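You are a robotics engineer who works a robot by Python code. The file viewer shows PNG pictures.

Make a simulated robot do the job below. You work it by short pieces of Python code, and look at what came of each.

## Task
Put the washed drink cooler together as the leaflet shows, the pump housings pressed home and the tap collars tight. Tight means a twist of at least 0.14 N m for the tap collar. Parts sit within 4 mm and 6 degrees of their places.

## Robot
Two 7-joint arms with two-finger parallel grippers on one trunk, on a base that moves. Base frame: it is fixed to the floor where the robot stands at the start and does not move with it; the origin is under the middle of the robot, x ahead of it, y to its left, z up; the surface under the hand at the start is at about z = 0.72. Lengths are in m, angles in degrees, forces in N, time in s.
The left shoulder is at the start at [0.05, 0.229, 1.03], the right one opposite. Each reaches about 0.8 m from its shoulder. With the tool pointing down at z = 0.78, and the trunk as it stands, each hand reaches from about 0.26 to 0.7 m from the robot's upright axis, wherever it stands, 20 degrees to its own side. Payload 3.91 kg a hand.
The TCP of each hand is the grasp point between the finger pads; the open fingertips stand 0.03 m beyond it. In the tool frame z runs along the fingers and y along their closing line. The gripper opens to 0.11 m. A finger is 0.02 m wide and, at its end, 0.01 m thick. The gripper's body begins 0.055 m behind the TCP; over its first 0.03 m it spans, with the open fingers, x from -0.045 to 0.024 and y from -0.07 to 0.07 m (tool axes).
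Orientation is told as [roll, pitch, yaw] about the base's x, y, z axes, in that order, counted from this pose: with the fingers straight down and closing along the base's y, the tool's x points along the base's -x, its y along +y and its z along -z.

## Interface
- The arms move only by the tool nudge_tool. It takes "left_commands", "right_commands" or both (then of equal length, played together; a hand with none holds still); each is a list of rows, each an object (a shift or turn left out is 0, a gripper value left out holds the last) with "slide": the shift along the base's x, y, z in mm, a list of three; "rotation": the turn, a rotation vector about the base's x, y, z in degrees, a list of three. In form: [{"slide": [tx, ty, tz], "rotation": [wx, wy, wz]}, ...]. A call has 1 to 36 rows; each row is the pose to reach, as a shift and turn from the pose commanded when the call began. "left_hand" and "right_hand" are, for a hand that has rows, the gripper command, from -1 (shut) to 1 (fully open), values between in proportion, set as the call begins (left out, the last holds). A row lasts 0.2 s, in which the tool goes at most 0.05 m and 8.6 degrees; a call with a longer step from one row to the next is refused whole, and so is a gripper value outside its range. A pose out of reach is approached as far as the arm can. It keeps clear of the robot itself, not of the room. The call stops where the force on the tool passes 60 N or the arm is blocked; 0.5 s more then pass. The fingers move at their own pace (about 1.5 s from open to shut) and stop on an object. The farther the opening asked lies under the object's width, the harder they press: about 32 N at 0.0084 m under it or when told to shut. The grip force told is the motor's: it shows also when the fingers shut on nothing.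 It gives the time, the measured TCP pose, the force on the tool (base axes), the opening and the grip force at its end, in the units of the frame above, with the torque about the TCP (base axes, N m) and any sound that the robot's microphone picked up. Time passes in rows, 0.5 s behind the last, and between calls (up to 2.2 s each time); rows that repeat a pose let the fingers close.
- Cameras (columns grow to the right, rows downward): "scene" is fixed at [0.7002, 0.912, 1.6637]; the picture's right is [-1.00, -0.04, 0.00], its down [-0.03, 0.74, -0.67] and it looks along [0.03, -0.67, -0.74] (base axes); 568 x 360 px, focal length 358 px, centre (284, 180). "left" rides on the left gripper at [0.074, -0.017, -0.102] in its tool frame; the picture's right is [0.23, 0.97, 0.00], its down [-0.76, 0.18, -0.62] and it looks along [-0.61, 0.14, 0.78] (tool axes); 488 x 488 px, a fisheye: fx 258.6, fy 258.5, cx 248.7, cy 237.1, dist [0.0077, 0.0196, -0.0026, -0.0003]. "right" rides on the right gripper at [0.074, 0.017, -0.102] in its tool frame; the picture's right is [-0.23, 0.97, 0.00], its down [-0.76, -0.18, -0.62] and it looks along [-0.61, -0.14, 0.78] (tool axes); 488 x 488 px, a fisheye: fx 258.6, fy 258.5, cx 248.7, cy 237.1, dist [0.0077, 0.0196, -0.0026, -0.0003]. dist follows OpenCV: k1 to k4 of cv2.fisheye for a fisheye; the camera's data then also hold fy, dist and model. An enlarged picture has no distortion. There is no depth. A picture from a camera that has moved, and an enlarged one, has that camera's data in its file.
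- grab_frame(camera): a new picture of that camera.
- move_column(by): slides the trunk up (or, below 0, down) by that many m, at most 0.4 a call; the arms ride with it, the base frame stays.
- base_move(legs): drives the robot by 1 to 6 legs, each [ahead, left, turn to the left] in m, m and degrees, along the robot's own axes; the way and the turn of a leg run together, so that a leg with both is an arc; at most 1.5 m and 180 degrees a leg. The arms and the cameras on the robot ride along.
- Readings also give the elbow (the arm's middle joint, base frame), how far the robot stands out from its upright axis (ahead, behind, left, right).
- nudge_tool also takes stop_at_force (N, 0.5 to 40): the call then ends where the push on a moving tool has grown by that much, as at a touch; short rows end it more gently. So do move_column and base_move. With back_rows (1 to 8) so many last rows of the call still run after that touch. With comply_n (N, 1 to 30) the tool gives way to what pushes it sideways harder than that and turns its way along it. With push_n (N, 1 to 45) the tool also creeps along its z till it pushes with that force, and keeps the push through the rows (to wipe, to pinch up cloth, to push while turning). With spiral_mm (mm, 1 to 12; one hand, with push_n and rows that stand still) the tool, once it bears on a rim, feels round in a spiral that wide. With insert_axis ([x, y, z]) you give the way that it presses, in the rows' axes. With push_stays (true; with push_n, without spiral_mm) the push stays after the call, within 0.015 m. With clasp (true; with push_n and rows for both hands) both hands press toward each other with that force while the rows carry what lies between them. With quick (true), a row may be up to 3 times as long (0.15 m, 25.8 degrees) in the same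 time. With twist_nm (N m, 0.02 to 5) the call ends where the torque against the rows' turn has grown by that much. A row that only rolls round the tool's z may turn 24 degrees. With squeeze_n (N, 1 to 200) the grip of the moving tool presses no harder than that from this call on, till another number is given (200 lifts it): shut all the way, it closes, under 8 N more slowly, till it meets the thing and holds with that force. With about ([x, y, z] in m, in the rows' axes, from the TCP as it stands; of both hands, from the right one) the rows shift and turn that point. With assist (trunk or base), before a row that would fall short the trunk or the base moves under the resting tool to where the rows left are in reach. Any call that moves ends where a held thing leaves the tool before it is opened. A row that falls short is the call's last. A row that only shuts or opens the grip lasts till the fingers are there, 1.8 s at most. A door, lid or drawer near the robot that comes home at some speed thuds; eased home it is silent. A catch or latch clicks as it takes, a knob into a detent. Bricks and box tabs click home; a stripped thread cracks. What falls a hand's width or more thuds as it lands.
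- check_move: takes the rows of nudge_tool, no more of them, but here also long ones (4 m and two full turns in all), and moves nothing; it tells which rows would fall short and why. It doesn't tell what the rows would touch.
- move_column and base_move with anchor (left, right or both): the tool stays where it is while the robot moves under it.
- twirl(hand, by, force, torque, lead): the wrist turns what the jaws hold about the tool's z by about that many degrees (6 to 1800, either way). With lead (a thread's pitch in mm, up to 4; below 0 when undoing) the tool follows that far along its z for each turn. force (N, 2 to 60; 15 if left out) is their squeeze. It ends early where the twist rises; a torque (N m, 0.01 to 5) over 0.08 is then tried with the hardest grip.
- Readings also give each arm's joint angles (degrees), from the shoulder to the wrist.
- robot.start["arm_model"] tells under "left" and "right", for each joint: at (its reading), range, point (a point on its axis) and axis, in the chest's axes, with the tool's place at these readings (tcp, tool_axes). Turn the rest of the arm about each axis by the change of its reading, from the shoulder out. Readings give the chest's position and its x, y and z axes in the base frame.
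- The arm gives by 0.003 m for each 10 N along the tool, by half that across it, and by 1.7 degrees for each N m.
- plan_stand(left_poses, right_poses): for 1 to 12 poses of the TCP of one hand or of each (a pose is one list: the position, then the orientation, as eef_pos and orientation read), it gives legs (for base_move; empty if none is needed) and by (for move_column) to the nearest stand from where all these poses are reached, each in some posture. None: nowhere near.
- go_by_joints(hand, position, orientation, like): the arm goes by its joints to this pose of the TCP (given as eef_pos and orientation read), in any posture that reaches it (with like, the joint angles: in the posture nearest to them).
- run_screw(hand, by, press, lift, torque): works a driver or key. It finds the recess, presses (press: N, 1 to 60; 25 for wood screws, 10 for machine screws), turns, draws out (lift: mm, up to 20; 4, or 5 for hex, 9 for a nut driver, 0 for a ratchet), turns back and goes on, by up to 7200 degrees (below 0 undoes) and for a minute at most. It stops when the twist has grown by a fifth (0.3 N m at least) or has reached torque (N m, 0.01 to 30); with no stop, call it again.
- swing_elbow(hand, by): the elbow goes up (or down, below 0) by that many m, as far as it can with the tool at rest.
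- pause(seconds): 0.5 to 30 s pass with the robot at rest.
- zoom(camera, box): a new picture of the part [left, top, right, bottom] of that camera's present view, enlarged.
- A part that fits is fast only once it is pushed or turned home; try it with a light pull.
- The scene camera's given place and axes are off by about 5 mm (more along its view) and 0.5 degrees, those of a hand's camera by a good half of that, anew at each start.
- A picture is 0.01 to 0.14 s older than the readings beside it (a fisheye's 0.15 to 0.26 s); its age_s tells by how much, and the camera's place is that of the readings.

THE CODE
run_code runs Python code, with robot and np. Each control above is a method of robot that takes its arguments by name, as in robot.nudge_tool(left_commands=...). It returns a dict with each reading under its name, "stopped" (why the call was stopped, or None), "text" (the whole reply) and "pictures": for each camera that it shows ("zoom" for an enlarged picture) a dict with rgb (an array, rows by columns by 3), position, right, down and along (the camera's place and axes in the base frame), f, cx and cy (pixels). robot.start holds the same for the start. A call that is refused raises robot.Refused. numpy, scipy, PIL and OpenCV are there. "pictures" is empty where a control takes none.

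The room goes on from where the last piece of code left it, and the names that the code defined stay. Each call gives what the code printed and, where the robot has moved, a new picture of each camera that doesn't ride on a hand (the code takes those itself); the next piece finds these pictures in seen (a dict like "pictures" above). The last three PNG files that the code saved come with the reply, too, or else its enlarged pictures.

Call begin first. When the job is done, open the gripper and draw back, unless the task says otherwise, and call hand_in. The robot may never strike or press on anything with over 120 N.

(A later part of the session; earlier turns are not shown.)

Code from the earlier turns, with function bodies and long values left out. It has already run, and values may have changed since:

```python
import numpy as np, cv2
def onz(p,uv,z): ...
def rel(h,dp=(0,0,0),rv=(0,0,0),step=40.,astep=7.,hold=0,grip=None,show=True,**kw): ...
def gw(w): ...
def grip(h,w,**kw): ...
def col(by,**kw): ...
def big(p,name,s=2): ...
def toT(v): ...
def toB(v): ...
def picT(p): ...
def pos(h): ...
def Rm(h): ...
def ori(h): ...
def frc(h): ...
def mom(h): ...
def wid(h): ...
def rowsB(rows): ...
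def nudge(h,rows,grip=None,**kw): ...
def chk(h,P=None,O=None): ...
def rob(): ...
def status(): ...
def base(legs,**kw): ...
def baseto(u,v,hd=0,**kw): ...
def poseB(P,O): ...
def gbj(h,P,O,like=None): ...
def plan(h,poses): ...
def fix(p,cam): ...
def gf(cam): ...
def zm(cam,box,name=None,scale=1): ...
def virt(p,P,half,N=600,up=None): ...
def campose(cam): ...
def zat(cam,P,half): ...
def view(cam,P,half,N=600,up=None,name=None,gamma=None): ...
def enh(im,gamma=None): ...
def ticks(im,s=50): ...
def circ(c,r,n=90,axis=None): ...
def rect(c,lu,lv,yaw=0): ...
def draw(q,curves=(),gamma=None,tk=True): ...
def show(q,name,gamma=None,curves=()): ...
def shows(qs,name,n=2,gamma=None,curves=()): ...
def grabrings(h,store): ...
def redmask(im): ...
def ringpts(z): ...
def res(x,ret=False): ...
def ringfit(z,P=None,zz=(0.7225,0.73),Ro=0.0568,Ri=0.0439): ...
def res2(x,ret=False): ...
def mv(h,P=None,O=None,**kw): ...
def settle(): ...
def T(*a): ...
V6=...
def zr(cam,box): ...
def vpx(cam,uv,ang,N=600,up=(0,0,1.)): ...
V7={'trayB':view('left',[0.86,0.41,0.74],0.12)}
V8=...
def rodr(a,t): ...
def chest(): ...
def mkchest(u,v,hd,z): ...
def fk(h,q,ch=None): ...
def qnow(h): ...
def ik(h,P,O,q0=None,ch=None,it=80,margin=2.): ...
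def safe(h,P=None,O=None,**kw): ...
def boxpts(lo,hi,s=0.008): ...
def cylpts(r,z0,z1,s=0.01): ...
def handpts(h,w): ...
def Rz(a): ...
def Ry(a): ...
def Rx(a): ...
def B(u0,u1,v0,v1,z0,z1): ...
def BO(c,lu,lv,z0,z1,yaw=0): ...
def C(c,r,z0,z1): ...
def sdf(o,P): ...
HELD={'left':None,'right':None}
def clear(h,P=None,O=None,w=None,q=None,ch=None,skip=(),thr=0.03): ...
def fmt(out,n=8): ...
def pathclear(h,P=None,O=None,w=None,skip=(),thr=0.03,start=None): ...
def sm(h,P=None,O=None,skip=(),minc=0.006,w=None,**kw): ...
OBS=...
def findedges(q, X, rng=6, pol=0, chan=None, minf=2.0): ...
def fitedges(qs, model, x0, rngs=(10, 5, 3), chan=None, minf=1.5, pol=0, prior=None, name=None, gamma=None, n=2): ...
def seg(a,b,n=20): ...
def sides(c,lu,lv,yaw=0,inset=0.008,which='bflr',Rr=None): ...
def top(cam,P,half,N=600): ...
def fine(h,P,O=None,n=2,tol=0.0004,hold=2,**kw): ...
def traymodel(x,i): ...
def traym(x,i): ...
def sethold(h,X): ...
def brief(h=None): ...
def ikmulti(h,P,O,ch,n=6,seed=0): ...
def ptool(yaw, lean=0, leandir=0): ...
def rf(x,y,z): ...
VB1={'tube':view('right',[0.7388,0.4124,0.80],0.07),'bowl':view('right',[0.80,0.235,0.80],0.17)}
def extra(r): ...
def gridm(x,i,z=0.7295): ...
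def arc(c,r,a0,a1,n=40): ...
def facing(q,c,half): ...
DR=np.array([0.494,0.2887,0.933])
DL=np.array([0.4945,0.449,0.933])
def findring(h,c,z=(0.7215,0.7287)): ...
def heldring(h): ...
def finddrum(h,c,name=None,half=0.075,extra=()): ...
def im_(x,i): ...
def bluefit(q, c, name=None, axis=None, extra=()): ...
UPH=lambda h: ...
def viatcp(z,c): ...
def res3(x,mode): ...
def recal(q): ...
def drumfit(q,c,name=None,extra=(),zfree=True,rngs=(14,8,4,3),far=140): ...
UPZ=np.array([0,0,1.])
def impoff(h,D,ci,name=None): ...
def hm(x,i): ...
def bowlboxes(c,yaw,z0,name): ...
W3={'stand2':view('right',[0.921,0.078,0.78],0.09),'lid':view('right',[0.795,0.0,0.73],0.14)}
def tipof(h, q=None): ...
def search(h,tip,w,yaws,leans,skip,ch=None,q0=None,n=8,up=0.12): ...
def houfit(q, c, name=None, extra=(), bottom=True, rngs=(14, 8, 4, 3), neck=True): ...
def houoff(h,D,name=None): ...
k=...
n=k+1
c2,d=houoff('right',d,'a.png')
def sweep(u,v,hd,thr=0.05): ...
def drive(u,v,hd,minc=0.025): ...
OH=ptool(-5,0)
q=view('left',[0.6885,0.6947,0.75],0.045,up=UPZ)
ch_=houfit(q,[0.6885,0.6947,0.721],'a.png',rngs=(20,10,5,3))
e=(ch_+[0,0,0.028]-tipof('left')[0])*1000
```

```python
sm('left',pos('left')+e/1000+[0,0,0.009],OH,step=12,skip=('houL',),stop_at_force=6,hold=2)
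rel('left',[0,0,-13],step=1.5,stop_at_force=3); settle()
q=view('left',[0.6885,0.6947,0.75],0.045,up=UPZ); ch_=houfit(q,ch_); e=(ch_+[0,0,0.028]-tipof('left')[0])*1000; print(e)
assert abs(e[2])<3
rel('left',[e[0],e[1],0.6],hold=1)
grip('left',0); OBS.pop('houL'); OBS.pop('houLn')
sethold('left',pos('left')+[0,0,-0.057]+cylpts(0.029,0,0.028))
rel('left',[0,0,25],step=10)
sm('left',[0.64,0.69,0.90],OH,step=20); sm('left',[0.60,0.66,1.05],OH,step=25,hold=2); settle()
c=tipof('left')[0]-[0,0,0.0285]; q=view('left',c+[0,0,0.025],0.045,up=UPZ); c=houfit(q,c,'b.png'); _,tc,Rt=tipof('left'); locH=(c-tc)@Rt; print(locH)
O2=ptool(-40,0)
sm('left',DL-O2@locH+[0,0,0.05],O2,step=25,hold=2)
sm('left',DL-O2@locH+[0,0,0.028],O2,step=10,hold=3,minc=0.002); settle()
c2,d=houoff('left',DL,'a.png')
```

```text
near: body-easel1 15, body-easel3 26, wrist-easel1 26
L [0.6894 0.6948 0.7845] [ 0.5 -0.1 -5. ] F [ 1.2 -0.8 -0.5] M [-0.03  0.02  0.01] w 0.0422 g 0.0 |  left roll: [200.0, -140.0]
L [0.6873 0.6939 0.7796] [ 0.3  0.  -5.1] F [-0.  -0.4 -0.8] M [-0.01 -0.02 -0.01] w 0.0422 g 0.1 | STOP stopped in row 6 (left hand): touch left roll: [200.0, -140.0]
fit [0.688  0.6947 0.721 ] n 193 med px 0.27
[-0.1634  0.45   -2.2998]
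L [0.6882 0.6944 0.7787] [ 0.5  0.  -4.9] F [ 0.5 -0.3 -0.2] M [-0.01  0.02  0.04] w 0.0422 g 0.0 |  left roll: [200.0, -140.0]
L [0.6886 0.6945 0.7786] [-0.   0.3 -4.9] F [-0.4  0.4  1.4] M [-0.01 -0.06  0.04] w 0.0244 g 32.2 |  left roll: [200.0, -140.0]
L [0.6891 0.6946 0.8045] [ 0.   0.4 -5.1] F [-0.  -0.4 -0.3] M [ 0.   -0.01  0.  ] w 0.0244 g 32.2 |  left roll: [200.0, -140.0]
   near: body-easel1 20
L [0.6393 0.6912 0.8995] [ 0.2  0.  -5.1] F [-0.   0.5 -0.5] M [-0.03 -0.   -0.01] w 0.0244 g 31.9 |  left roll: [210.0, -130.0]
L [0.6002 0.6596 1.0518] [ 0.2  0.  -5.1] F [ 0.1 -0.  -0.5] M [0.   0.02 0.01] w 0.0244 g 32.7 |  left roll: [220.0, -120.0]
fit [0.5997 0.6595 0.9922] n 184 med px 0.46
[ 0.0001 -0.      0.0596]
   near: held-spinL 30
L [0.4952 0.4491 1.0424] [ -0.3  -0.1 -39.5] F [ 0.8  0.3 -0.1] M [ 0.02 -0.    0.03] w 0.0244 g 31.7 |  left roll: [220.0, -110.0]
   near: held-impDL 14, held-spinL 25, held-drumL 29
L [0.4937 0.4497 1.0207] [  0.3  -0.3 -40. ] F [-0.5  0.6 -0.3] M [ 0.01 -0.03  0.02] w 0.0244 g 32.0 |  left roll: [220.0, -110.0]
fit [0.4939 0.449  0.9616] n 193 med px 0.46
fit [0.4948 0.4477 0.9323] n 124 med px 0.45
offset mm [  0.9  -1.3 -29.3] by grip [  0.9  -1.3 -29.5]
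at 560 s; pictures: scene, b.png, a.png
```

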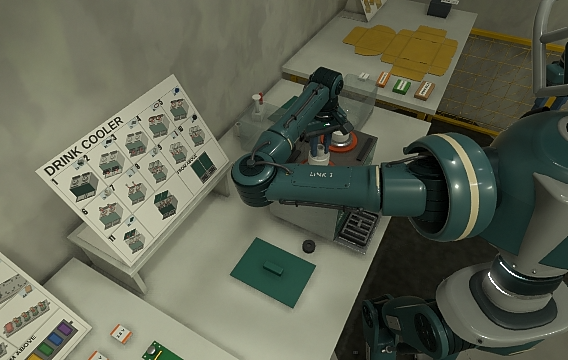

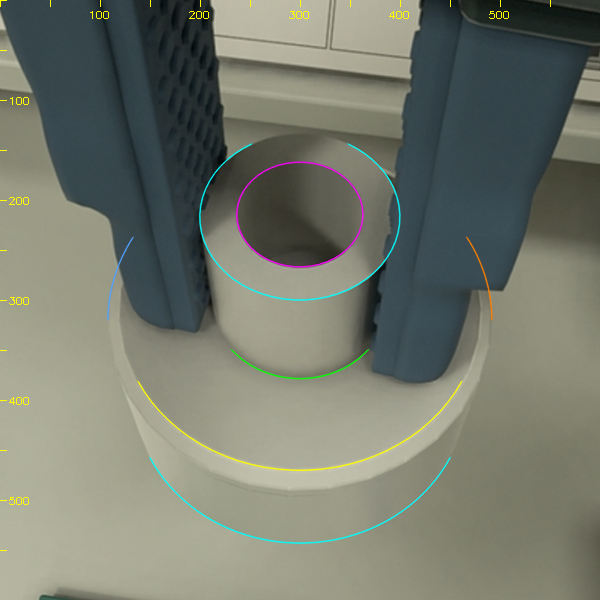

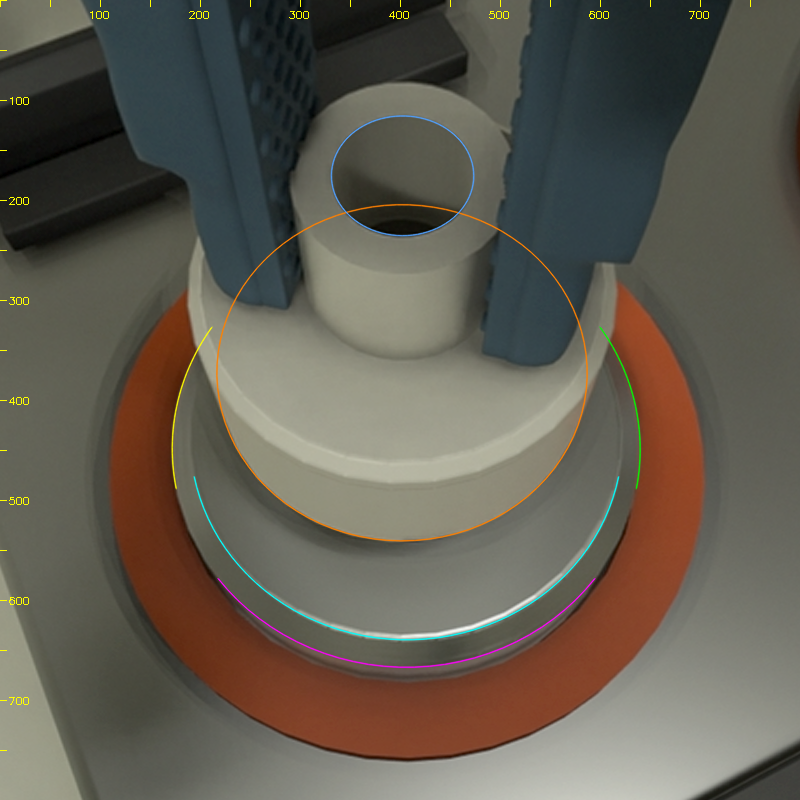

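```python
rel('left',[0.9,-1.3,-14],step=4,hold=2,stop_at_force=4); settle()
c2,d=houoff('left',d); e=(d-c2)*1000
if np.hypot(*e[:2])>0.4: rel('left',[e[0],e[1],0],hold=2)
rel('left',[0,0,e[2]-3],step=1,stop_at_force=4); settle()
c2,d=houoff('left',d,'a.png')
if abs((d-c2)[2])<0.003:
    rel('left',[0,0,-10],step=2,hold=3)
    rel('left',[0,0,10],step=3,hold=3)
    rel('left',[0,0,2.5],step=0.5,hold=3,stop_at_force=3); settle(); c2,d=houoff('left',d,'a.png')
```

```text
L [0.4949 0.447  1.0071] [  0.3  -0.3 -40. ] F [-0.6 -0.4 -0.5] M [-0.   -0.02  0.02] w 0.0244 g 31.9 |  left roll: [220.0, -110.0]
fit [0.495  0.4469 0.9472] n 198 med px 0.43
fit [0.4951 0.4479 0.9327] n 123 med px 0.38
offset mm [  0.1   0.9 -14.5] by grip [  0.1   1.  -14.7]
L [0.4939 0.4487 1.006 ] [  0.3  -0.3 -40. ] F [ 0.8 -0.4 -0.9] M [0.03 0.   0.04] w 0.0244 g 31.7 |  left roll: [220.0, -110.0]
L [0.4944 0.4478 0.9916] [  0.1   0.  -39.9] F [ 2.2 -0.3 -0.2] M [-0.    0.1   0.08] w 0.0243 g 31.8 | STOP stopped in row 18 (left hand): touch left roll: [220.0, -120.0] / heard: snap
fit [0.495  0.4478 0.9322] n 178 med px 0.31
fit [0.4946 0.4478 0.9316] n 131 med px 0.38
offset mm [-0.4  0.1 -0.6] by grip [-0.3  0.  -0.7]
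L [0.4942 0.4478 0.9913] [  0.2  -0.7 -39.8] F [ 3.1  2.6 20.2] M [0.05 0.04 0.12] w 0.0243 g 31.9 |  left roll: [220.0, -120.0]
L [0.4942 0.4479 0.9913] [  0.2  -0.7 -39.9] F [ 3.  -0.9 -1.1] M [-0.14 -0.15  0.11] w 0.0243 g 31.8 |  left roll: [220.0, -120.0]
L [0.4942 0.4479 0.9913] [  0.2  -0.7 -39.9] F [ 0.1  0.8 -0.7] M [-0.    0.01  0.06] w 0.0243 g 31.6 | STOP stopped in row 5 (left hand): touch left roll: [220.0, -120.0]
fit [0.4945 0.448  0.9323] n 178 med px 0.39
fit [0.4941 0.4481 0.9318] n 131 med px 0.45
offset mm [-0.4  0.1 -0.5] by grip [-0.6  0.2 -0.5]
at 573 s; pictures: scene, a.png
```

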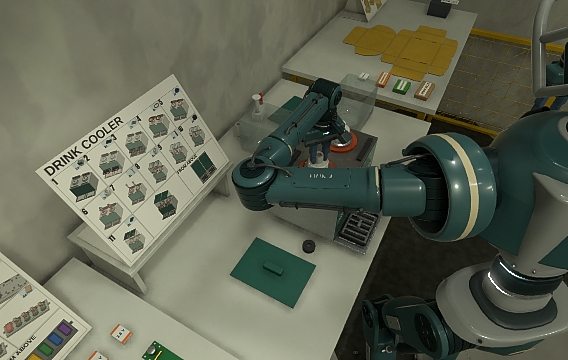

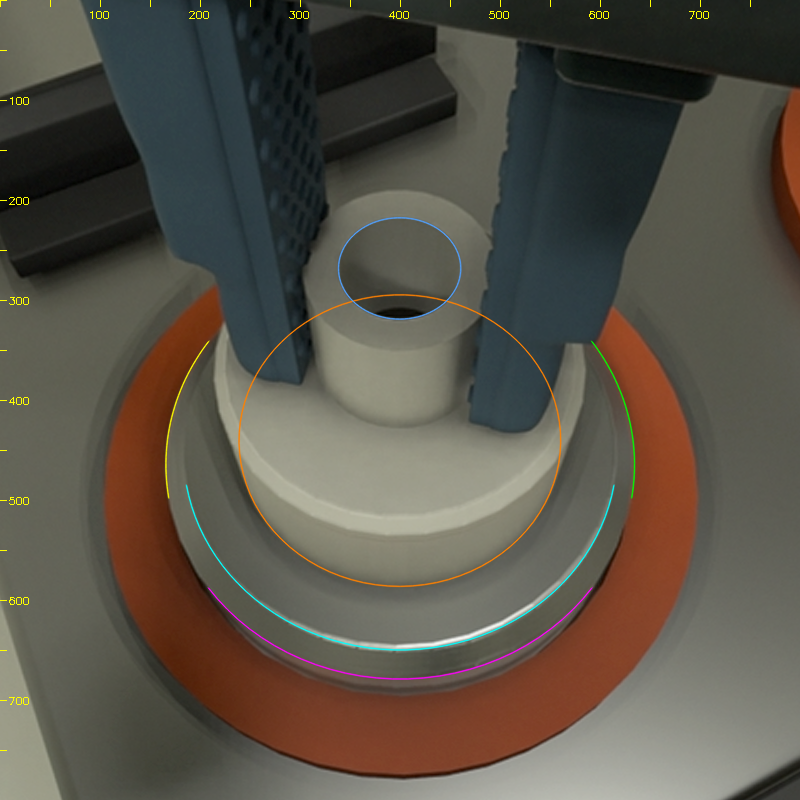

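```python
grip('left',0.05); HELD['left']=None
rel('left',[0,0,90],step=20)
OBS['houDL']=C(DL,0.029,0.93,0.961); OBS['houDLn']=C(DL,0.013,0.93,0.984); OBS.pop('spinL'); OBS.pop('impDL')
drive(0.0,0.33,-55); 
OT=ptool(-10,0)
sm('left',[0.62,0.38,1.08],OT)
sm('left',[0.725,0.4124,0.98],OT,step=25); 
sm('left',[0.7388,0.4124,0.90],OT,step=20,hold=3); settle(); status()
TU1=view('left',[0.7388,0.4124,0.80],0.05,up=UPZ,N=800); ST1=view('left',[0.6804,0.425,0.79],0.04,up=UPZ,N=800); shows([TU1,ST1],'a.png',gamma=0.8);
```

```text
L [0.4931 0.4483 0.9919] [ -0.1   0.1 -40.2] F [0.9 0.5 0.4] M [0.01 0.   0.01] w 0.0501 g 0.1 |  left roll: [220.0, -120.0]
L [0.4954 0.4485 1.0824] [ -0.1   0.1 -40.2] F [ 0.1 -0.5  0.4] M [-0.01 -0.   -0.04] w 0.0501 g 0.0 |  left roll: [220.0, -110.0]
robot [ -0.0023   0.327  -54.7   ] None []
L [0.62   0.3802 1.0797] [  0.1   0.  -10.2] F [ 0.4 -0.4 -0.5] M [ 0.01 -0.02  0.03] w 0.0501 g 0.1 |  left roll: [220.0, -120.0]
L [0.7243 0.4119 0.9799] [ 0.1  0.3 -9.9] F [ 0.1 -0.2  0. ] M [0.02 0.01 0.03] w 0.0501 g 0.0 |  left roll: [200.0, -140.0]
L [0.7376 0.4122 0.9009] [-0.3 -0.1 -9.7] F [ 0.2 -0.  -0.2] M [-0.02  0.   -0.01] w 0.0501 g 0.0 |  left roll: [190.0, -140.0]
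L [0.7377 0.4123 0.9012] [-0.3 -0.1 -9.7] F [ 0.3 -0.6 -0.5] M [ 0.01 -0.02  0.  ] w 0.0501 g 0.1 |  
R [-0.0307 -0.0945  1.1201] [  0.5  -0.1 -55.6] F [ 0.1 -0.2 -0.1] M [ 0.   -0.03 -0.01] w 0.0446 g 0.0 |  
robot [ -0.0023   0.327  -54.7   ] chest z 1.2086 travel [-0.428, 0.075] t 583.4
left q [48.5, 83.4, -65.7, 64.4, 93.7, -72.6, 24.3] elbow [0.487  0.5572 1.1804]
right q [93.4, 69.3, -71.3, 129.1, -74.7, 105.7, -117.0] elbow [-0.3194 -0.116   1.2222]
at 583 s; pictures: scene, a.png
```

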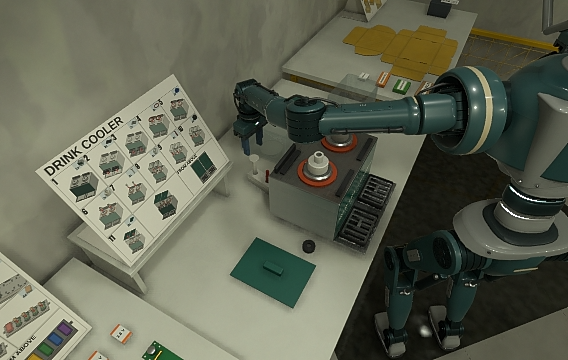

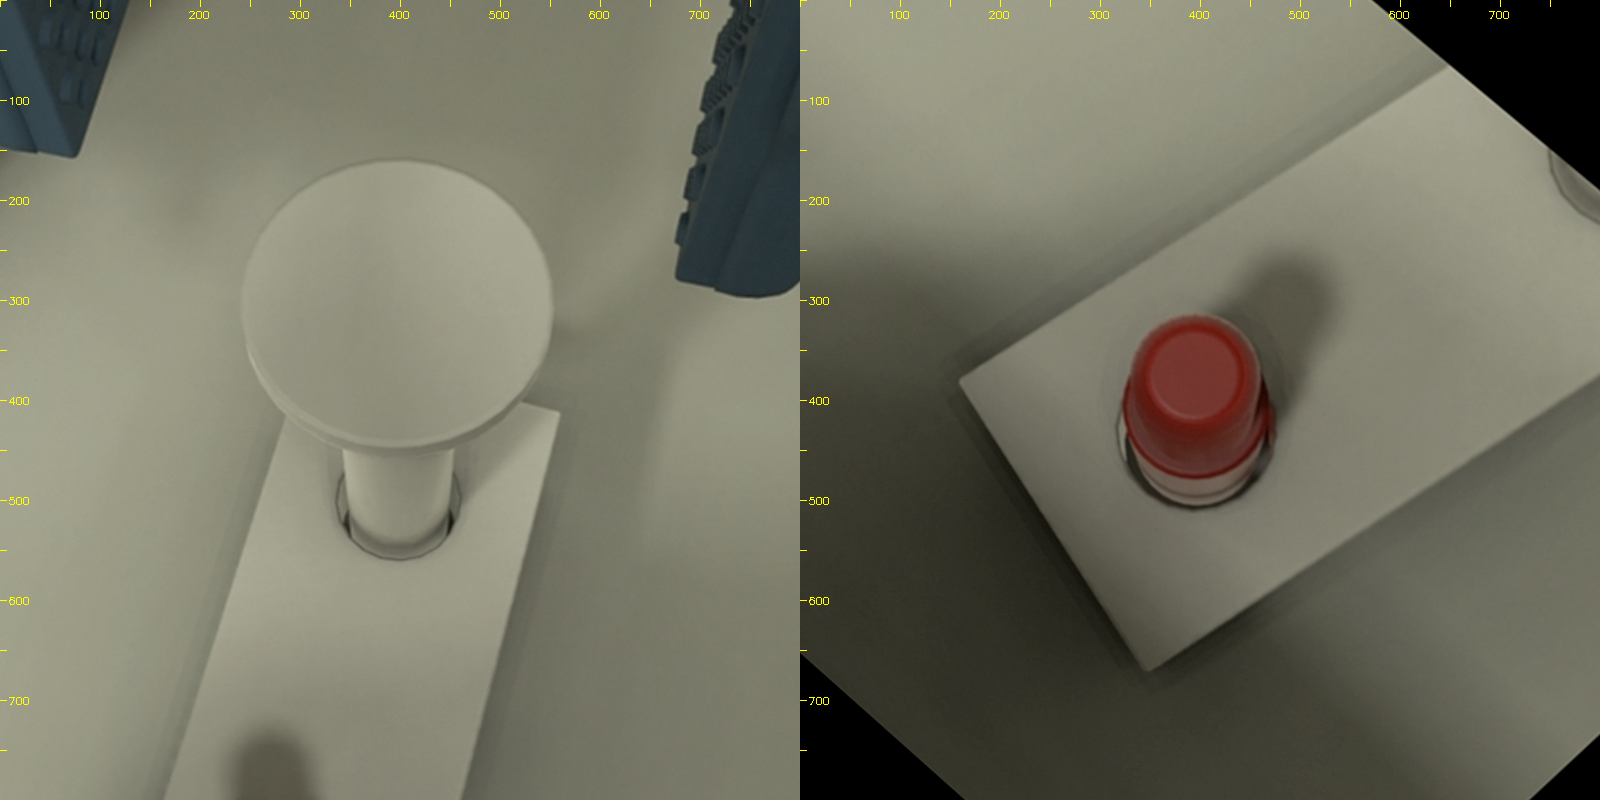

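```python
qs=[TU1,V8['stand'],V6['stand'],VB1['tube'],V7['trayB']]
c0=onz(TU1,(397,298),0.8315); print(c0)
x=fitedges(qs,lambda x,i:[arc(x[:3],x[3],*(np.mean(facing(qs[i],x[:3],0))+np.array([70,290])),60)],np.r_[c0,0.0178],rngs=(12,6,3),minf=0.5)
for qq in qs: xx=fitedges([qq],lambda y,i:[arc(np.r_[y[:2],x[2]],y[2],*(np.mean(facing(qq,x[:3],0))+np.array([70,290])),60)],np.r_[x[:2],x[3]],rngs=(10,6,3),minf=0.5)
zc=x[2]
xx=fitedges([TU1],lambda y,i:[arc(np.r_[y[:2],zc],y[2],*(np.mean(facing(TU1,x[:3],0))+np.array([70,290])),60)],np.r_[c0[:2],x[3]],rngs=(10,6,3),minf=0.5,name='a.png'); RC=xx[2]
print('shaft',onz(TU1,[(347,500),(451,500)],0.757),'hole',onz(TU1,[(336,500),(461,500)],0.757))
ct=np.r_[xx[:2],zc]
e=(ct-[0,0,0.016]-tipof('left')[0])*1000; print(e)
sm('left',pos('left')+e/1000,OT,step=10,hold=3,skip=('tube1',),stop_at_force=4); settle()
q=view('left',ct-[0,0,0.02],0.05,up=UPZ,N=800); show(q,'b.png',0.8,[circ(ct,RC)])
```

```text
[0.7388 0.4127 0.8315]
fit [0.7387 0.4127 0.8312 0.0169] n 235 med px 0.72
fit [0.7388 0.4128 0.0168] n 58 med px 0.25
fit [0.7387 0.4125 0.017 ] n 60 med px 0.01
fit [0.7382 0.4126 0.017 ] n 60 med px 0.22
fit [0.7387 0.4134 0.0168] n 54 med px 0.16
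fit [0.7406 0.4118 0.0171] n 60 med px 0.24
fit [0.7388 0.4128 0.0168] n 58 med px 0.25
shaft [[0.7385 0.4203 0.757 ]
 [0.7394 0.4049 0.757 ]] hole [[0.7384 0.4219 0.757 ]
 [0.7395 0.4034 0.757 ]]
[  0.5518   0.2015 -57.8732]
   near: cam-rail 18, body-easel1 28
L [0.7395 0.4128 0.8425] [  0.3   0.  -10.1] F [-0.9 -1.4 -1.3] M [-0.02 -0.01 -0.01] w 0.0501 g 0.0 |  left roll: [190.0, -150.0]
at 587 s; pictures: scene, a.png, b.png
```

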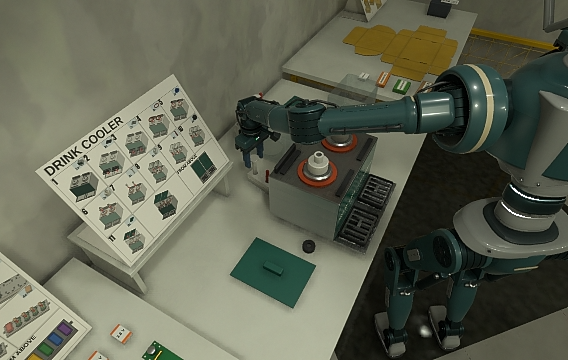

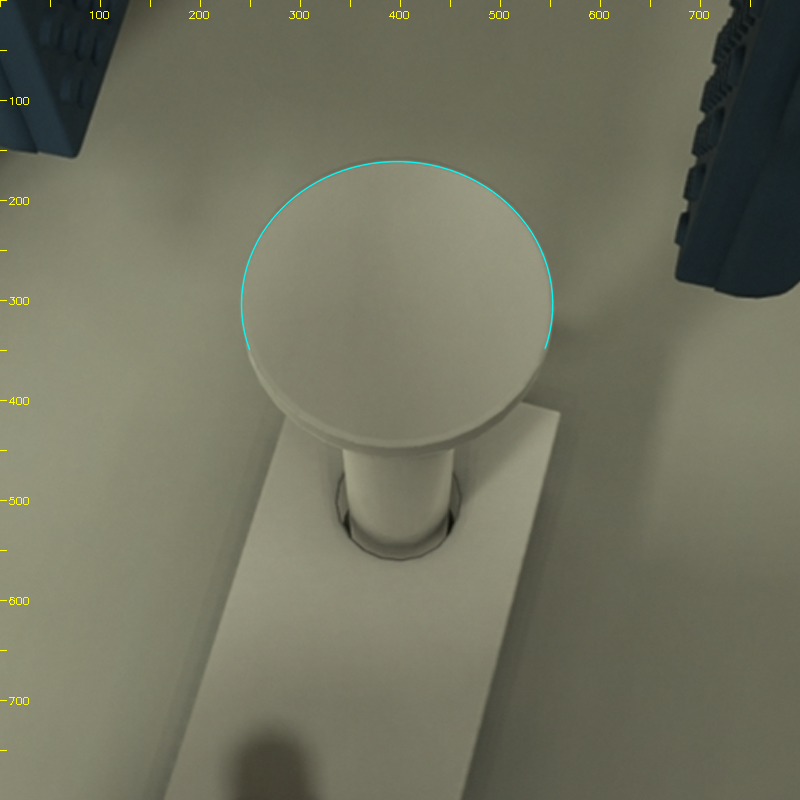

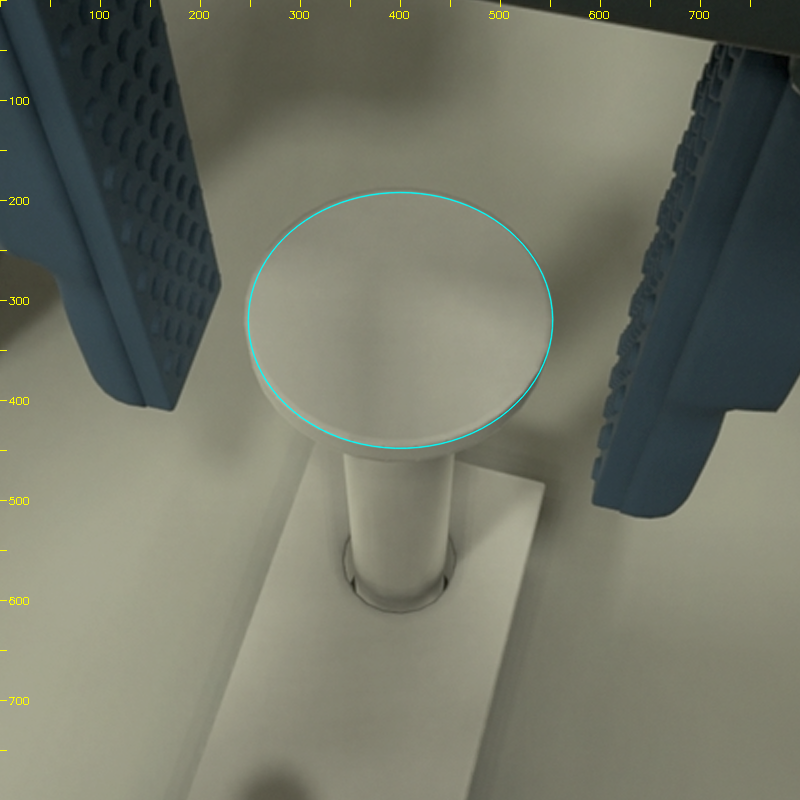

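```python
grip('left',0,squeeze_n=25); OBS.pop('tube1'); OBS.pop('tube1s')
_,tc,Rt=tipof('left'); locC=(ct-tc)@Rt
rel('left',[0,0,45],step=5,hold=2,stop_at_force=5); settle()
_,tc,Rt=tipof('left'); ct=tc+Rt@locC
qa=view('left',ct-[0,0,0.045],0.055,up=UPZ,N=800); qb=view('scene',ct-[0,0,0.06],0.10,up=UPZ,N=800)
cur=[circ(ct,RC),circ(ct-[0,0,0.095],0.0075)]
shows([qa,qb],'a.png',gamma=0.8,curves=cur);
```

```text
L [0.7396 0.4127 0.8428] [  0.3   0.  -10.1] F [-0.3 -0.3 -0.4] M [ 0.02 -0.01  0.04] w 0.0326 g 25.7 |  left roll: [190.0, -150.0]
L [0.7388 0.4136 0.8886] [  0.2   0.  -10.1] F [0.1 0.4 0.1] M [-0.02  0.    0.  ] w 0.0326 g 25.4 |  left roll: [190.0, -140.0]
at 591 s; pictures: scene, a.png
```

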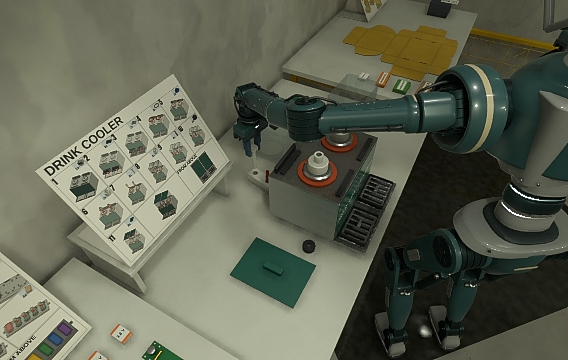

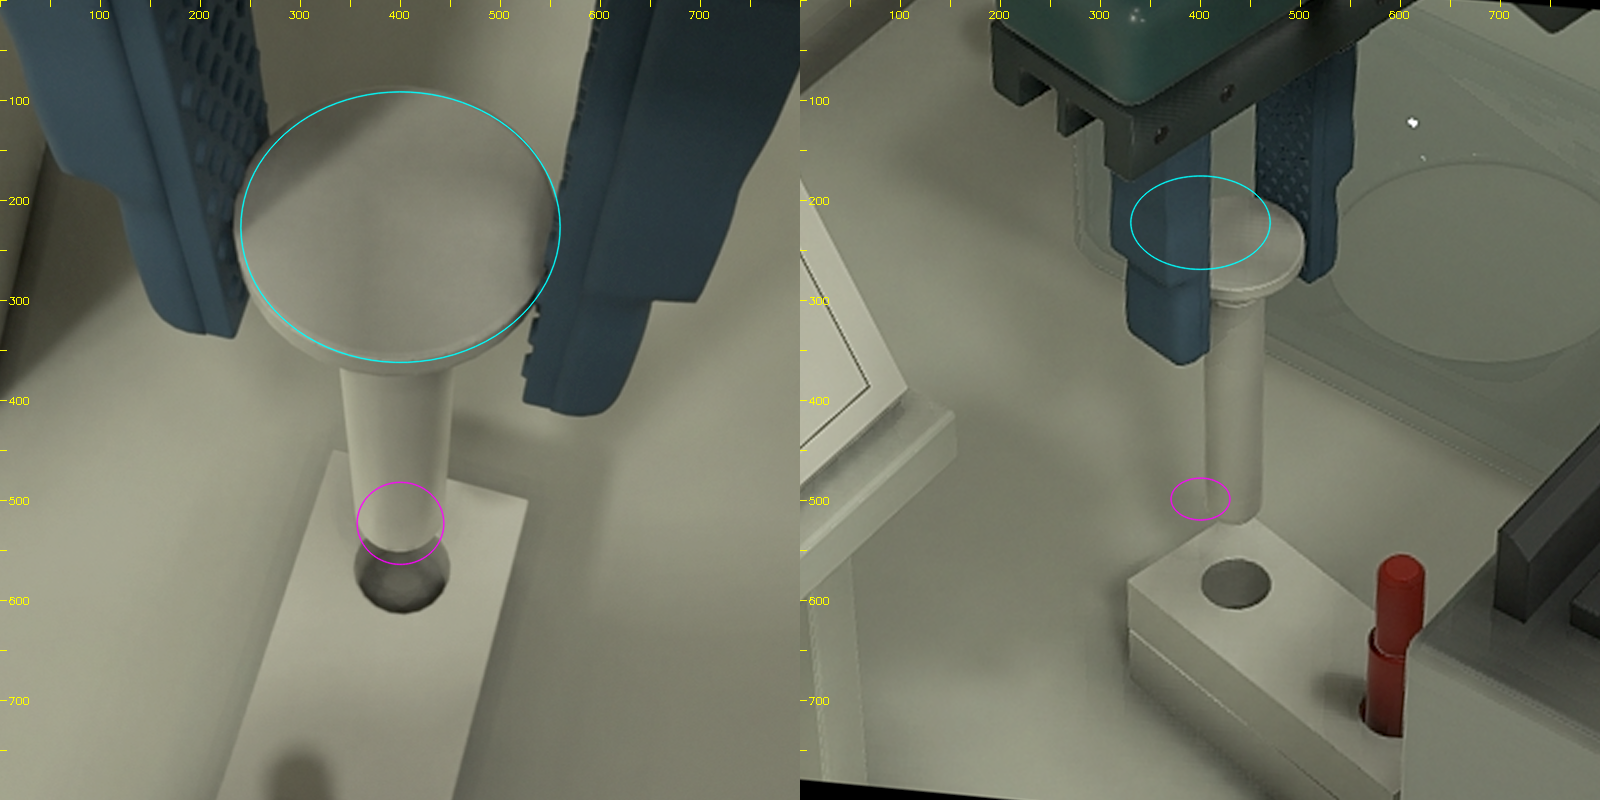

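```python
def capfit(q,c):
    a0=np.mean(facing(q,c,0))
    return fitedges([q],lambda y,i:[arc(y,RC,a0+120,a0+240,40),arc(y-[0,0,0.0036],RC,a0-60,a0+60,40)],c,rngs=(8,5,3),minf=0.5)
hx=fitedges([qa],lambda y,i:[arc(np.r_[y[:2],0.757],y[2],*(np.mean(facing(qa,ct,0))+np.array([-100,100])),50)],[0.7388,0.4128,0.009],rngs=(10,5,3),minf=1)
cx=capfit(qa,ct); print(cx,ct,hx)
_,tc,Rt=tipof('left'); LT=0.091
locB=(np.r_[(hx[:2]+cx[:2])/2,ct[2]-LT]-tc)@Rt; locC=(cx-tc)@Rt; print(locB,locC)
HELD['left']=locB+cylpts(0.0075,-0.09,0)
REFT=qa['src']
sm('left',[0.72,0.4124,1.12],OT,step=25)
TOPL=DL+[0,0,0.0505]
sm('left',TOPL-OT@locB+[0,0,0.028],OT,step=25,hold=3); settle()
def tubeoff(h,D,name=None):
    _,tc,Rt=tipof(h); b=tc+Rt@locB; c=tc+Rt@locC
    q2=view(h,D+[0,0,0.06],0.062,up=UPZ,N=900); a0=np.mean(facing(q2,D,0))
    def m(x,i): return [arc(x+[0,0,0.0509],0.013,a0-100,a0+100,50),arc(x+[0,0,0.0509],0.0082,a0-70,a0+70,40),arc(x+[0,0,0.0279],0.0268,a0-60,a0+60,30),arc(x+[0,0,0.0262],0.0289,a0+85,a0+115,15),arc(x+[0,0,0.0262],0.0289,a0-115,a0-85,15),arc(x,0.0289,a0-60,a0+60,40),arc(x,0.0389,a0-75,a0+75,50),arc(x-[0,0,0.0037],0.0428,a0+75,a0+120,20),arc(x-[0,0,0.0037],0.0428,a0-120,a0-75,20)]
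    x=fitedges([q2],m,D,rngs=(14,8,4,3),minf=0.5)
    if name: show(q2,name,0.8,m(x,0)[:3]+[circ(b+[0,0,0.002],0.0075),circ(c,RC)]+m(x,0)[5:7])
    e=(x+[0,0,0.0509]-b)*1000; print('offset mm',np.round(e,1)); return e,x
e,d=tubeoff('left',DL,'a.png')
show(view('scene',TOPL+[0,0,0.03],0.08,up=UPZ),'b.png',0.8)
```

```text
fit [0.738  0.4135 0.0091] n 50 med px 0.24
fit [0.7376 0.4143 0.8779] n 68 med px 0.52
[0.7376 0.4143 0.8779] [0.7382 0.4138 0.8762] [0.738  0.4135 0.0091]
[ 0.0011 -0.0008  0.1031] [ 0.0014 -0.0001  0.0105]
L [0.7202 0.4122 1.1193] [ -0.1   0.3 -10.1] F [-0.3  0.6 -0.5] M [ 0.02 -0.    0.01] w 0.0326 g 25.3 |  left roll: [200.0, -140.0]
   near: held-houDLn 27
L [0.4951 0.4491 1.1143] [ -0.3  -0.3 -10.2] F [-0.5 -0.3  0.4] M [-0.01  0.03 -0.02] w 0.0326 g 25.1 |  left roll: [220.0, -130.0]
fit [0.4952 0.448  0.9325] n 236 med px 0.51
offset mm [ -0.1  -0.2 -27.9]
at 597 s; pictures: scene, a.png, b.png
```

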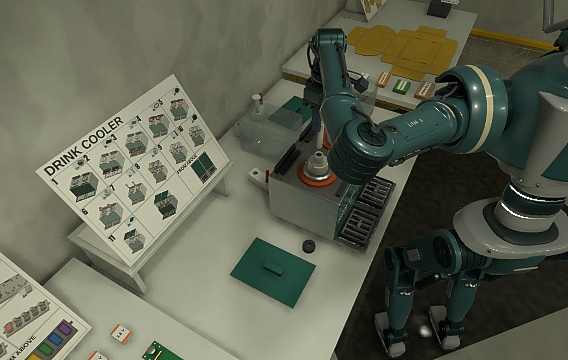

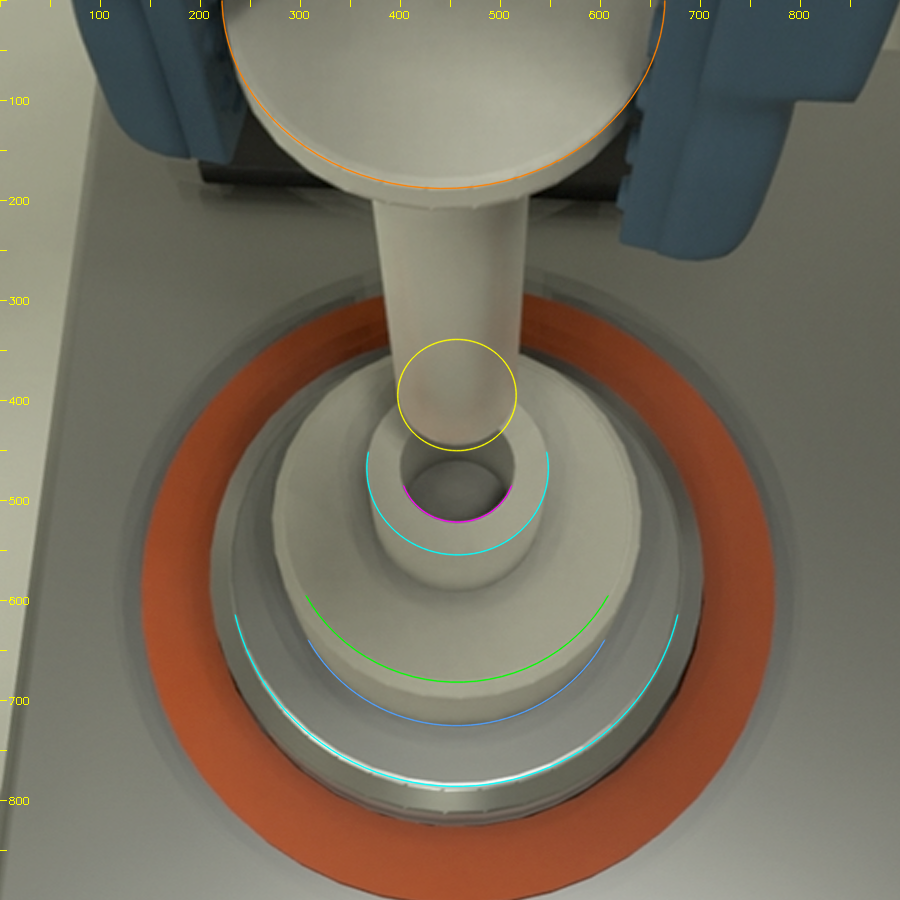

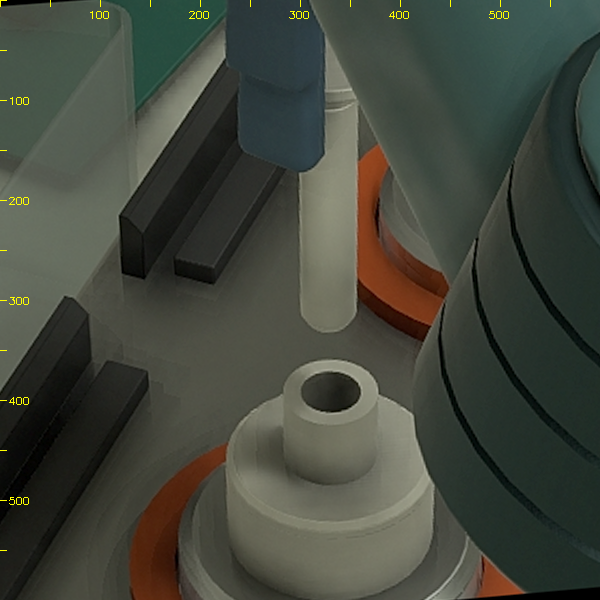

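```python
rel('left',[-0.4,-0.1,-22],step=5,hold=2); settle()
e,d=tubeoff('left',d,'a.png')
z0=pos('left')[2]
rel('left',[0,0,-34],step=1,stop_at_force=2.5); print('went',pos('left')[2]-z0); settle()
e,d=tubeoff('left',d,'a.png'); show(view('scene',TOPL+[0,0,0.03],0.08,up=UPZ),'b.png',0.8)
```

```text
L [0.4956 0.4501 1.0928] [ -0.3  -0.3 -10.2] F [-0.1 -0.3  0. ] M [-0.01 -0.03  0.02] w 0.0326 g 25.2 |  left roll: [220.0, -130.0]
fit [0.4952 0.4472 0.9327] n 228 med px 0.35
offset mm [ 0.  -0.9 -5.9]
L [0.4959 0.4489 1.0648] [ -0.3  -0.3 -10.2] F [ 0.1  0.  -0.3] M [-0.03 -0.04 -0.01] w 0.0326 g 25.0 | STOP stopped in row 31 (left hand): touch left roll: [220.0, -120.0]
went -0.028200000000000003
fit [0.4952 0.4476 0.9329] n 223 med px 0.39
offset mm [ 0.1 -0.3 22.4]
at 606 s; pictures: scene, a.png, b.png
```

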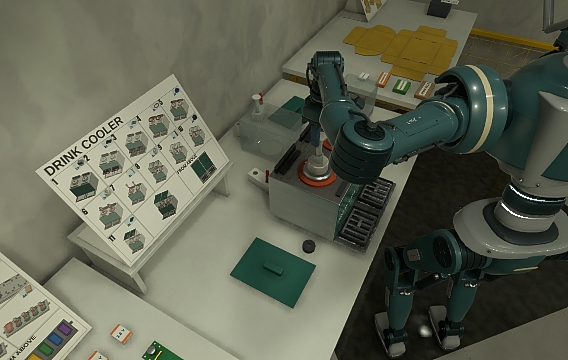

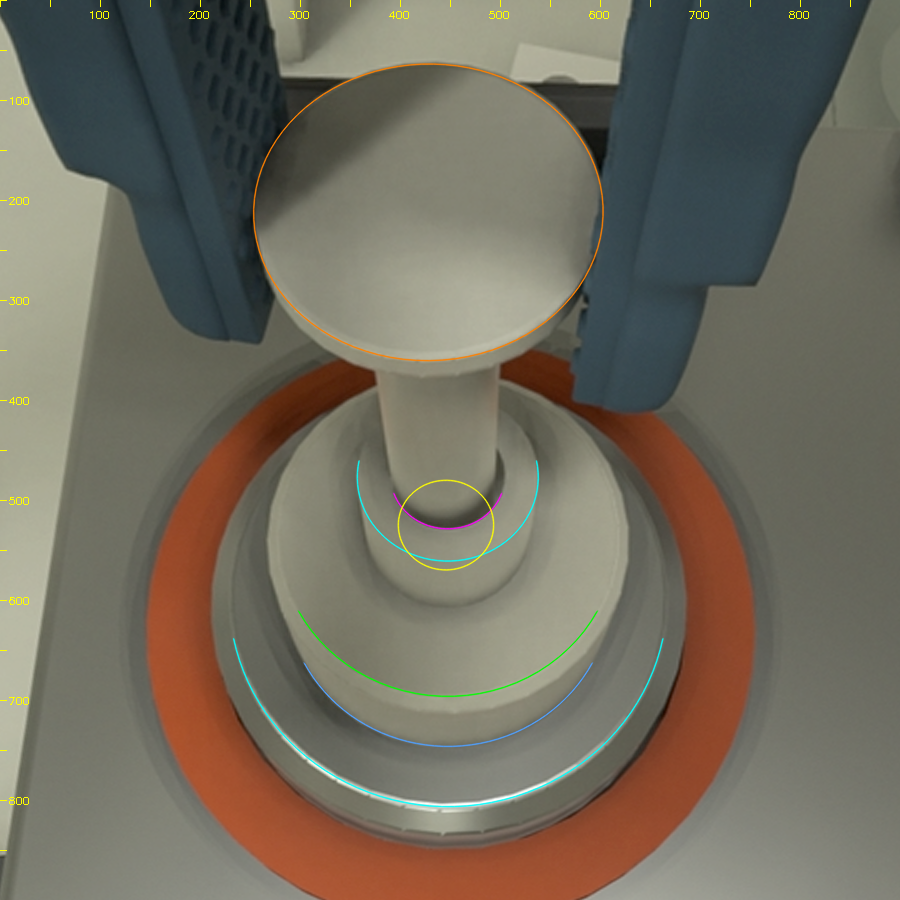

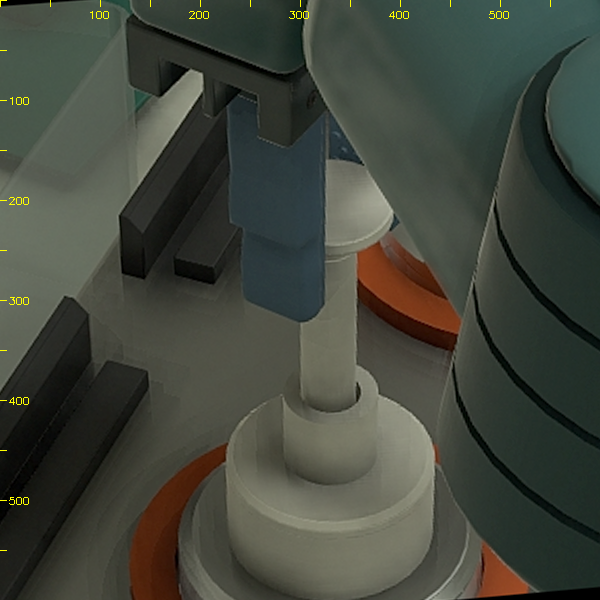

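```python
rel('left',[0,0,-2.5],step=1,hold=2); rel('left',[0,0,2],hold=1)
grip('left',0.055,squeeze_n=200); HELD['left']=None
rel('left',[0,0,70],step=15)
OBS['tubeL']=C(DL,0.018,0.98,1.055)
print('tube2');t2=T(W3['stand2'],(220,133),V8['stand2'],(234,238)); print('stem2');s2_=T(W3['stand2'],(398,273),V8['stand2'],(340,194))
t2=onz(W3['stand2'],(220,133),0.8312); s2_=onz(W3['stand2'],(398,273),0.8095); print(t2,s2_)
OBS['tube2']=C(t2,0.017,0.82,0.832); OBS['tube2s']=C(t2,0.0075,0.75,0.83); OBS['stem2']=C(s2_,0.007,0.75,0.811)
OBS['stand2']=BO((t2+s2_)/2,0.10,0.04,0.72,0.757,np.degrees(np.arctan2(*(s2_-t2)[[1,0]])))
res_=[]
for vr in (-0.05,0.05,0.15):
  for zc_ in (1.2,1.15):
    ch=mkchest(0.012,vr,-72,zc_)
    for lean in (30,35,40,45):
        for ld in (0,15,30):
            O=Rz(ld)@ptool(0,lean); P=t2-0.012*O[:,2]
            qq,e=ik('left',P,O,[50,85,-80,50,90,-40,0],ch,it=100)
            if e<1e-3:
                cl=clear('left',P,O,0.05,qq,ch,skip=('tube2',),thr=0.04); res_.append((min(list(cl.values())+[0.04]),vr,zc_,lean,ld,np.round(qq),fmt(cl,3)))
for r_ in sorted(res_,key=lambda t:-t[0])[:30]: print(r_[1:])
```

```text
L [0.4956 0.4489 1.0646] [ -0.2  -0.4 -10.1] F [-0.5 -0.4  7.6] M [0.   0.04 0.02] w 0.0326 g 25.4 |  left roll: [220.0, -120.0]
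L [0.4957 0.4489 1.0647] [ -0.3  -0.3 -10.1] F [-0.1  0.5  2.3] M [ 0.03 -0.02  0.  ] w 0.0326 g 25.3 |  left roll: [220.0, -120.0]
L [0.496  0.4485 1.0629] [ -0.2  -0.3 -10.1] F [ 0.4 -0.   0.5] M [-0.02  0.   -0.01] w 0.0548 g 0.0 |  left roll: [220.0, -120.0]
L [0.4952 0.4498 1.1343] [ -0.3  -0.4 -10.2] F [-0.5  1.2  0.1] M [0.   0.   0.01] w 0.0548 g 0.1 |  left roll: [220.0, -130.0]
tube2
[0.9168 0.1069 0.8326] [(1.0, -2.0), (1.3, 1.5)]
stem2
[0.9327 0.0496 0.8118] [(1.4, -2.7), (1.7, 1.8)]
[0.917  0.1076 0.8312] [0.9332 0.0504 0.8095]
(-0.05, 1.2, 45, 30, array([ 30.,  81., -96.,  33.,  88., -26.,  84.]), 'fing-stem2 21, body-bowlBl 30, fing-bowlBf 31')
(-0.05, 1.15, 45, 30, array([ 37.,  91., -95.,  45.,  78., -31.,  87.]), 'fing-stem2 21, body-bowlBl 30, fing-bowlBf 31')
(0.05, 1.2, 45, 30, array([ 41.,  76., -87.,  35.,  67., -39.,  91.]), 'fing-stem2 21, body-bowlBl 30, fing-bowlBf 31')
(0.05, 1.15, 45, 30, array([ 45.,  85., -85.,  46.,  62., -46.,  91.]), 'fing-stem2 21, body-bowlBl 30, fing-bowlBf 31')
(0.15, 1.2, 45, 30, array([ 51.,  61., -81.,  19.,  59., -47.,  84.]), 'fing-stem2 21, body-bowlBl 30, fing-bowlBf 31')
(0.15, 1.15, 45, 30, array([ 54.,  72., -80.,  37.,  53., -55.,  88.]), 'fing-stem2 21, body-bowlBl 30, fing-bowlBf 31')
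(-0.05, 1.2, 40, 30, array([ 29.,  80., -94.,  27., 107., -28.,  64.]), 'fing-stem2 20, body-bowlBl 30, body-bowlBf 31')
(-0.05, 1.15, 40, 30, array([ 38.,  90., -95.,  40.,  94., -32.,  71.]), 'fing-stem2 20, body-bowlBl 30, body-bowlBf 31')
(0.05, 1.2, 40, 30, array([ 41.,  75., -86.,  30.,  78., -40.,  78.]), 'fing-stem2 20, body-bowlBl 30, body-bowlBf 31')
(0.05, 1.15, 40, 30, array([ 46.,  84., -84.,  42.,  72., -46.,  81.]), 'fing-stem2 20, body-bowlBl 30, body-bowlBf 31')
(0.15, 1.15, 40, 30, array([ 56.,  71., -79.,  32.,  61., -55.,  80.]), 'fing-stem2 20, body-bowlBl 30, body-bowlBf 31')
(-0.05, 1.2, 35, 30, array([ 27.,  73., -90.,  11., 126., -36.,  41.]), 'fing-stem2 20, body-bowlBl 29, body-bowlBf 29')
(-0.05, 1.15, 35, 30, array([ 38.,  88., -94.,  33., 109., -36.,  55.]), 'fing-stem2 20, body-bowlBl 29, body-bowlBf 29')
(0.05, 1.2, 35, 30, array([ 42.,  73., -84.,  21.,  90., -42.,  64.]), 'fing-stem2 20, body-bowlBl 29, body-bowlBf 29')
(0.05, 1.15, 35, 30, array([ 47.,  83., -83.,  36.,  81., -47.,  70.]), 'fing-stem2 20, body-bowlBl 29, body-bowlBf 29')
(0.15, 1.15, 35, 30, array([ 58.,  69., -78.,  25.,  68., -56.,  71.]), 'fing-stem2 20, body-bowlBl 29, body-bowlBf 29')
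(-0.05, 1.15, 30, 30, array([ 37.,  83., -93.,  20., 123., -43.,  40.]), 'fing-stem2 19, body-bowlBl 28, body-bowlBf 29')
(0.05, 1.15, 30, 30, array([ 49.,  80., -81.,  28.,  89., -50.,  59.]), 'fing-stem2 19, body-bowlBl 28, body-bowlBf 29')
(-0.05, 1.15, 30, 15, array([  37.,   88., -101.,   28.,  140.,  -35.,   18.]), 'body-bowlBl 16, fing-stem2 17, body-bowlBf 18')
(0.05, 1.2, 30, 15, array([ 38.,  76., -84.,  23., 110., -37.,  36.]), 'body-bowlBl 16, fing-stem2 17, body-bowlBf 18')
(0.05, 1.15, 30, 15, array([ 45.,  86., -84.,  36.,  99., -41.,  44.]), 'body-bowlBl 16, fing-stem2 17, body-bowlBf 18')
(0.15, 1.15, 30, 15, array([ 56.,  75., -78.,  31.,  80., -50.,  52.]), 'body-bowlBl 16, fing-stem2 17, body-bowlBf 18')
(-0.05, 1.2, 35, 15, array([ 24.,  81., -97.,  25., 147., -24.,  19.]), 'body-bowlBl 16, fing-stem2 17, body-bowlBf 18')
(-0.05, 1.15, 35, 15, array([  38.,   92., -101.,   38.,  127.,  -25.,   31.]), 'body-bowlBl 16, fing-stem2 17, body-bowlBf 18')
(0.05, 1.2, 35, 15, array([ 38.,  80., -87.,  34.,  98., -31.,  52.]), 'body-bowlBl 16, fing-stem2 17, body-bowlBf 18')
(0.05, 1.15, 35, 15, array([ 44.,  89., -86.,  44.,  89., -36.,  57.]), 'body-bowlBl 16, fing-stem2 17, body-bowlBf 18')
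(0.15, 1.2, 35, 15, array([ 49.,  69., -82.,  26.,  80., -40.,  59.]), 'body-bowlBl 16, fing-stem2 17, body-bowlBf 18')
(0.15, 1.15, 35, 15, array([ 54.,  78., -80.,  39.,  73., -47.,  63.]), 'body-bowlBl 16, fing-stem2 17, body-bowlBf 18')
(-0.05, 1.2, 40, 15, array([ 25.,  84., -99.,  34., 130., -15.,  37.]), 'body-bowlBl 16, fing-stem2 18, body-bowlBf 18')
(-0.05, 1.15, 40, 15, array([  36.,   94., -100.,   45.,  110.,  -19.,   49.]), 'body-bowlBl 16, fing-stem2 18, body-bowlBf 18')
at 610 s; pictures: scene
```

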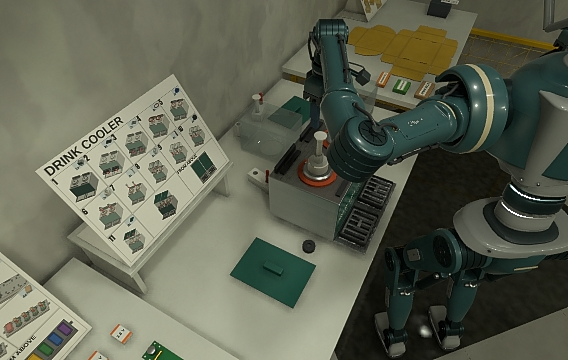

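```python
sm('left',[0.50,0.36,1.17],ptool(-30,0))
drive(-0.004,0.03,-55); drive(-0.004,0.03,-72); drive(0.01,0.03,-72)
OT=Rz(25)@ptool(0,40)
sm('left',[0.72,0.02,1.05],Rz(10)@ptool(0,25))
col(-0.025); status()
sm('left',t2-0.012*OT[:,2]+[-0.04,-0.02,0.06],OT,step=25,hold=3); settle()
q=view('left',t2-[0,0,0.03],0.06,up=UPZ,N=800); ct=capfit(q,t2); show(q,'a.png',0.8,[circ(ct,RC),circ(ct-[0,0,0.0742],0.009)]); big(campose('left'),'b.png')
```

```text
L [0.5007 0.3589 1.1688] [  0.3  -0.1 -29.6] F [-0.2 -0.5  0.3] M [-0.02 -0.02 -0.01] w 0.0548 g 0.0 |  left roll: [220.0, -140.0]
robot [ -0.001    0.0335 -55.    ] None []
robot [ -0.0056   0.0257 -72.1   ] None []
robot [  0.0048   0.0302 -71.9   ] None []
L [0.7189 0.0201 1.0506] [ -0.2 -25.2  10.2] F [ 0.9  0.3 -0.8] M [ 0.01  0.04 -0.02] w 0.0548 g 0.1 |  left roll: [250.0, -90.0]
L [0.7199 0.0198 1.0262] [ -0.2 -25.2  10.2] F [-0.2  1.3  0. ] M [ 0.02 -0.01 -0.02] w 0.0548 g 0.0 |  
R [-0.1445 -0.3611  1.095 ] [  0.4  -0.1 -72.7] F [-0.6  0.3  0.6] M [ 0.   -0.01 -0.04] w 0.0446 g 0.1 |  
robot [  0.0049   0.0303 -71.9   ] chest z 1.1884 travel [-0.408, 0.095] t 620.2
left q [52.0, 120.3, -69.2, 105.5, 78.8, -65.4, 77.8] elbow [0.4744 0.2417 1.2795]
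right q [92.6, 69.6, -71.4, 129.5, -75.5, 105.1, -117.1] elbow [-0.4259 -0.2931  1.1978]
L [0.8692 0.0855 0.901 ] [  0.1 -39.7  24.6] F [ 0.3 -0.6  0.3] M [ 0.   -0.01  0.  ] w 0.0548 g 0.0 |  left roll: [260.0, -80.0]
fit [0.9168 0.1074 0.8322] n 70 med px 0.18
at 623 s; pictures: scene, a.png, b.png
```

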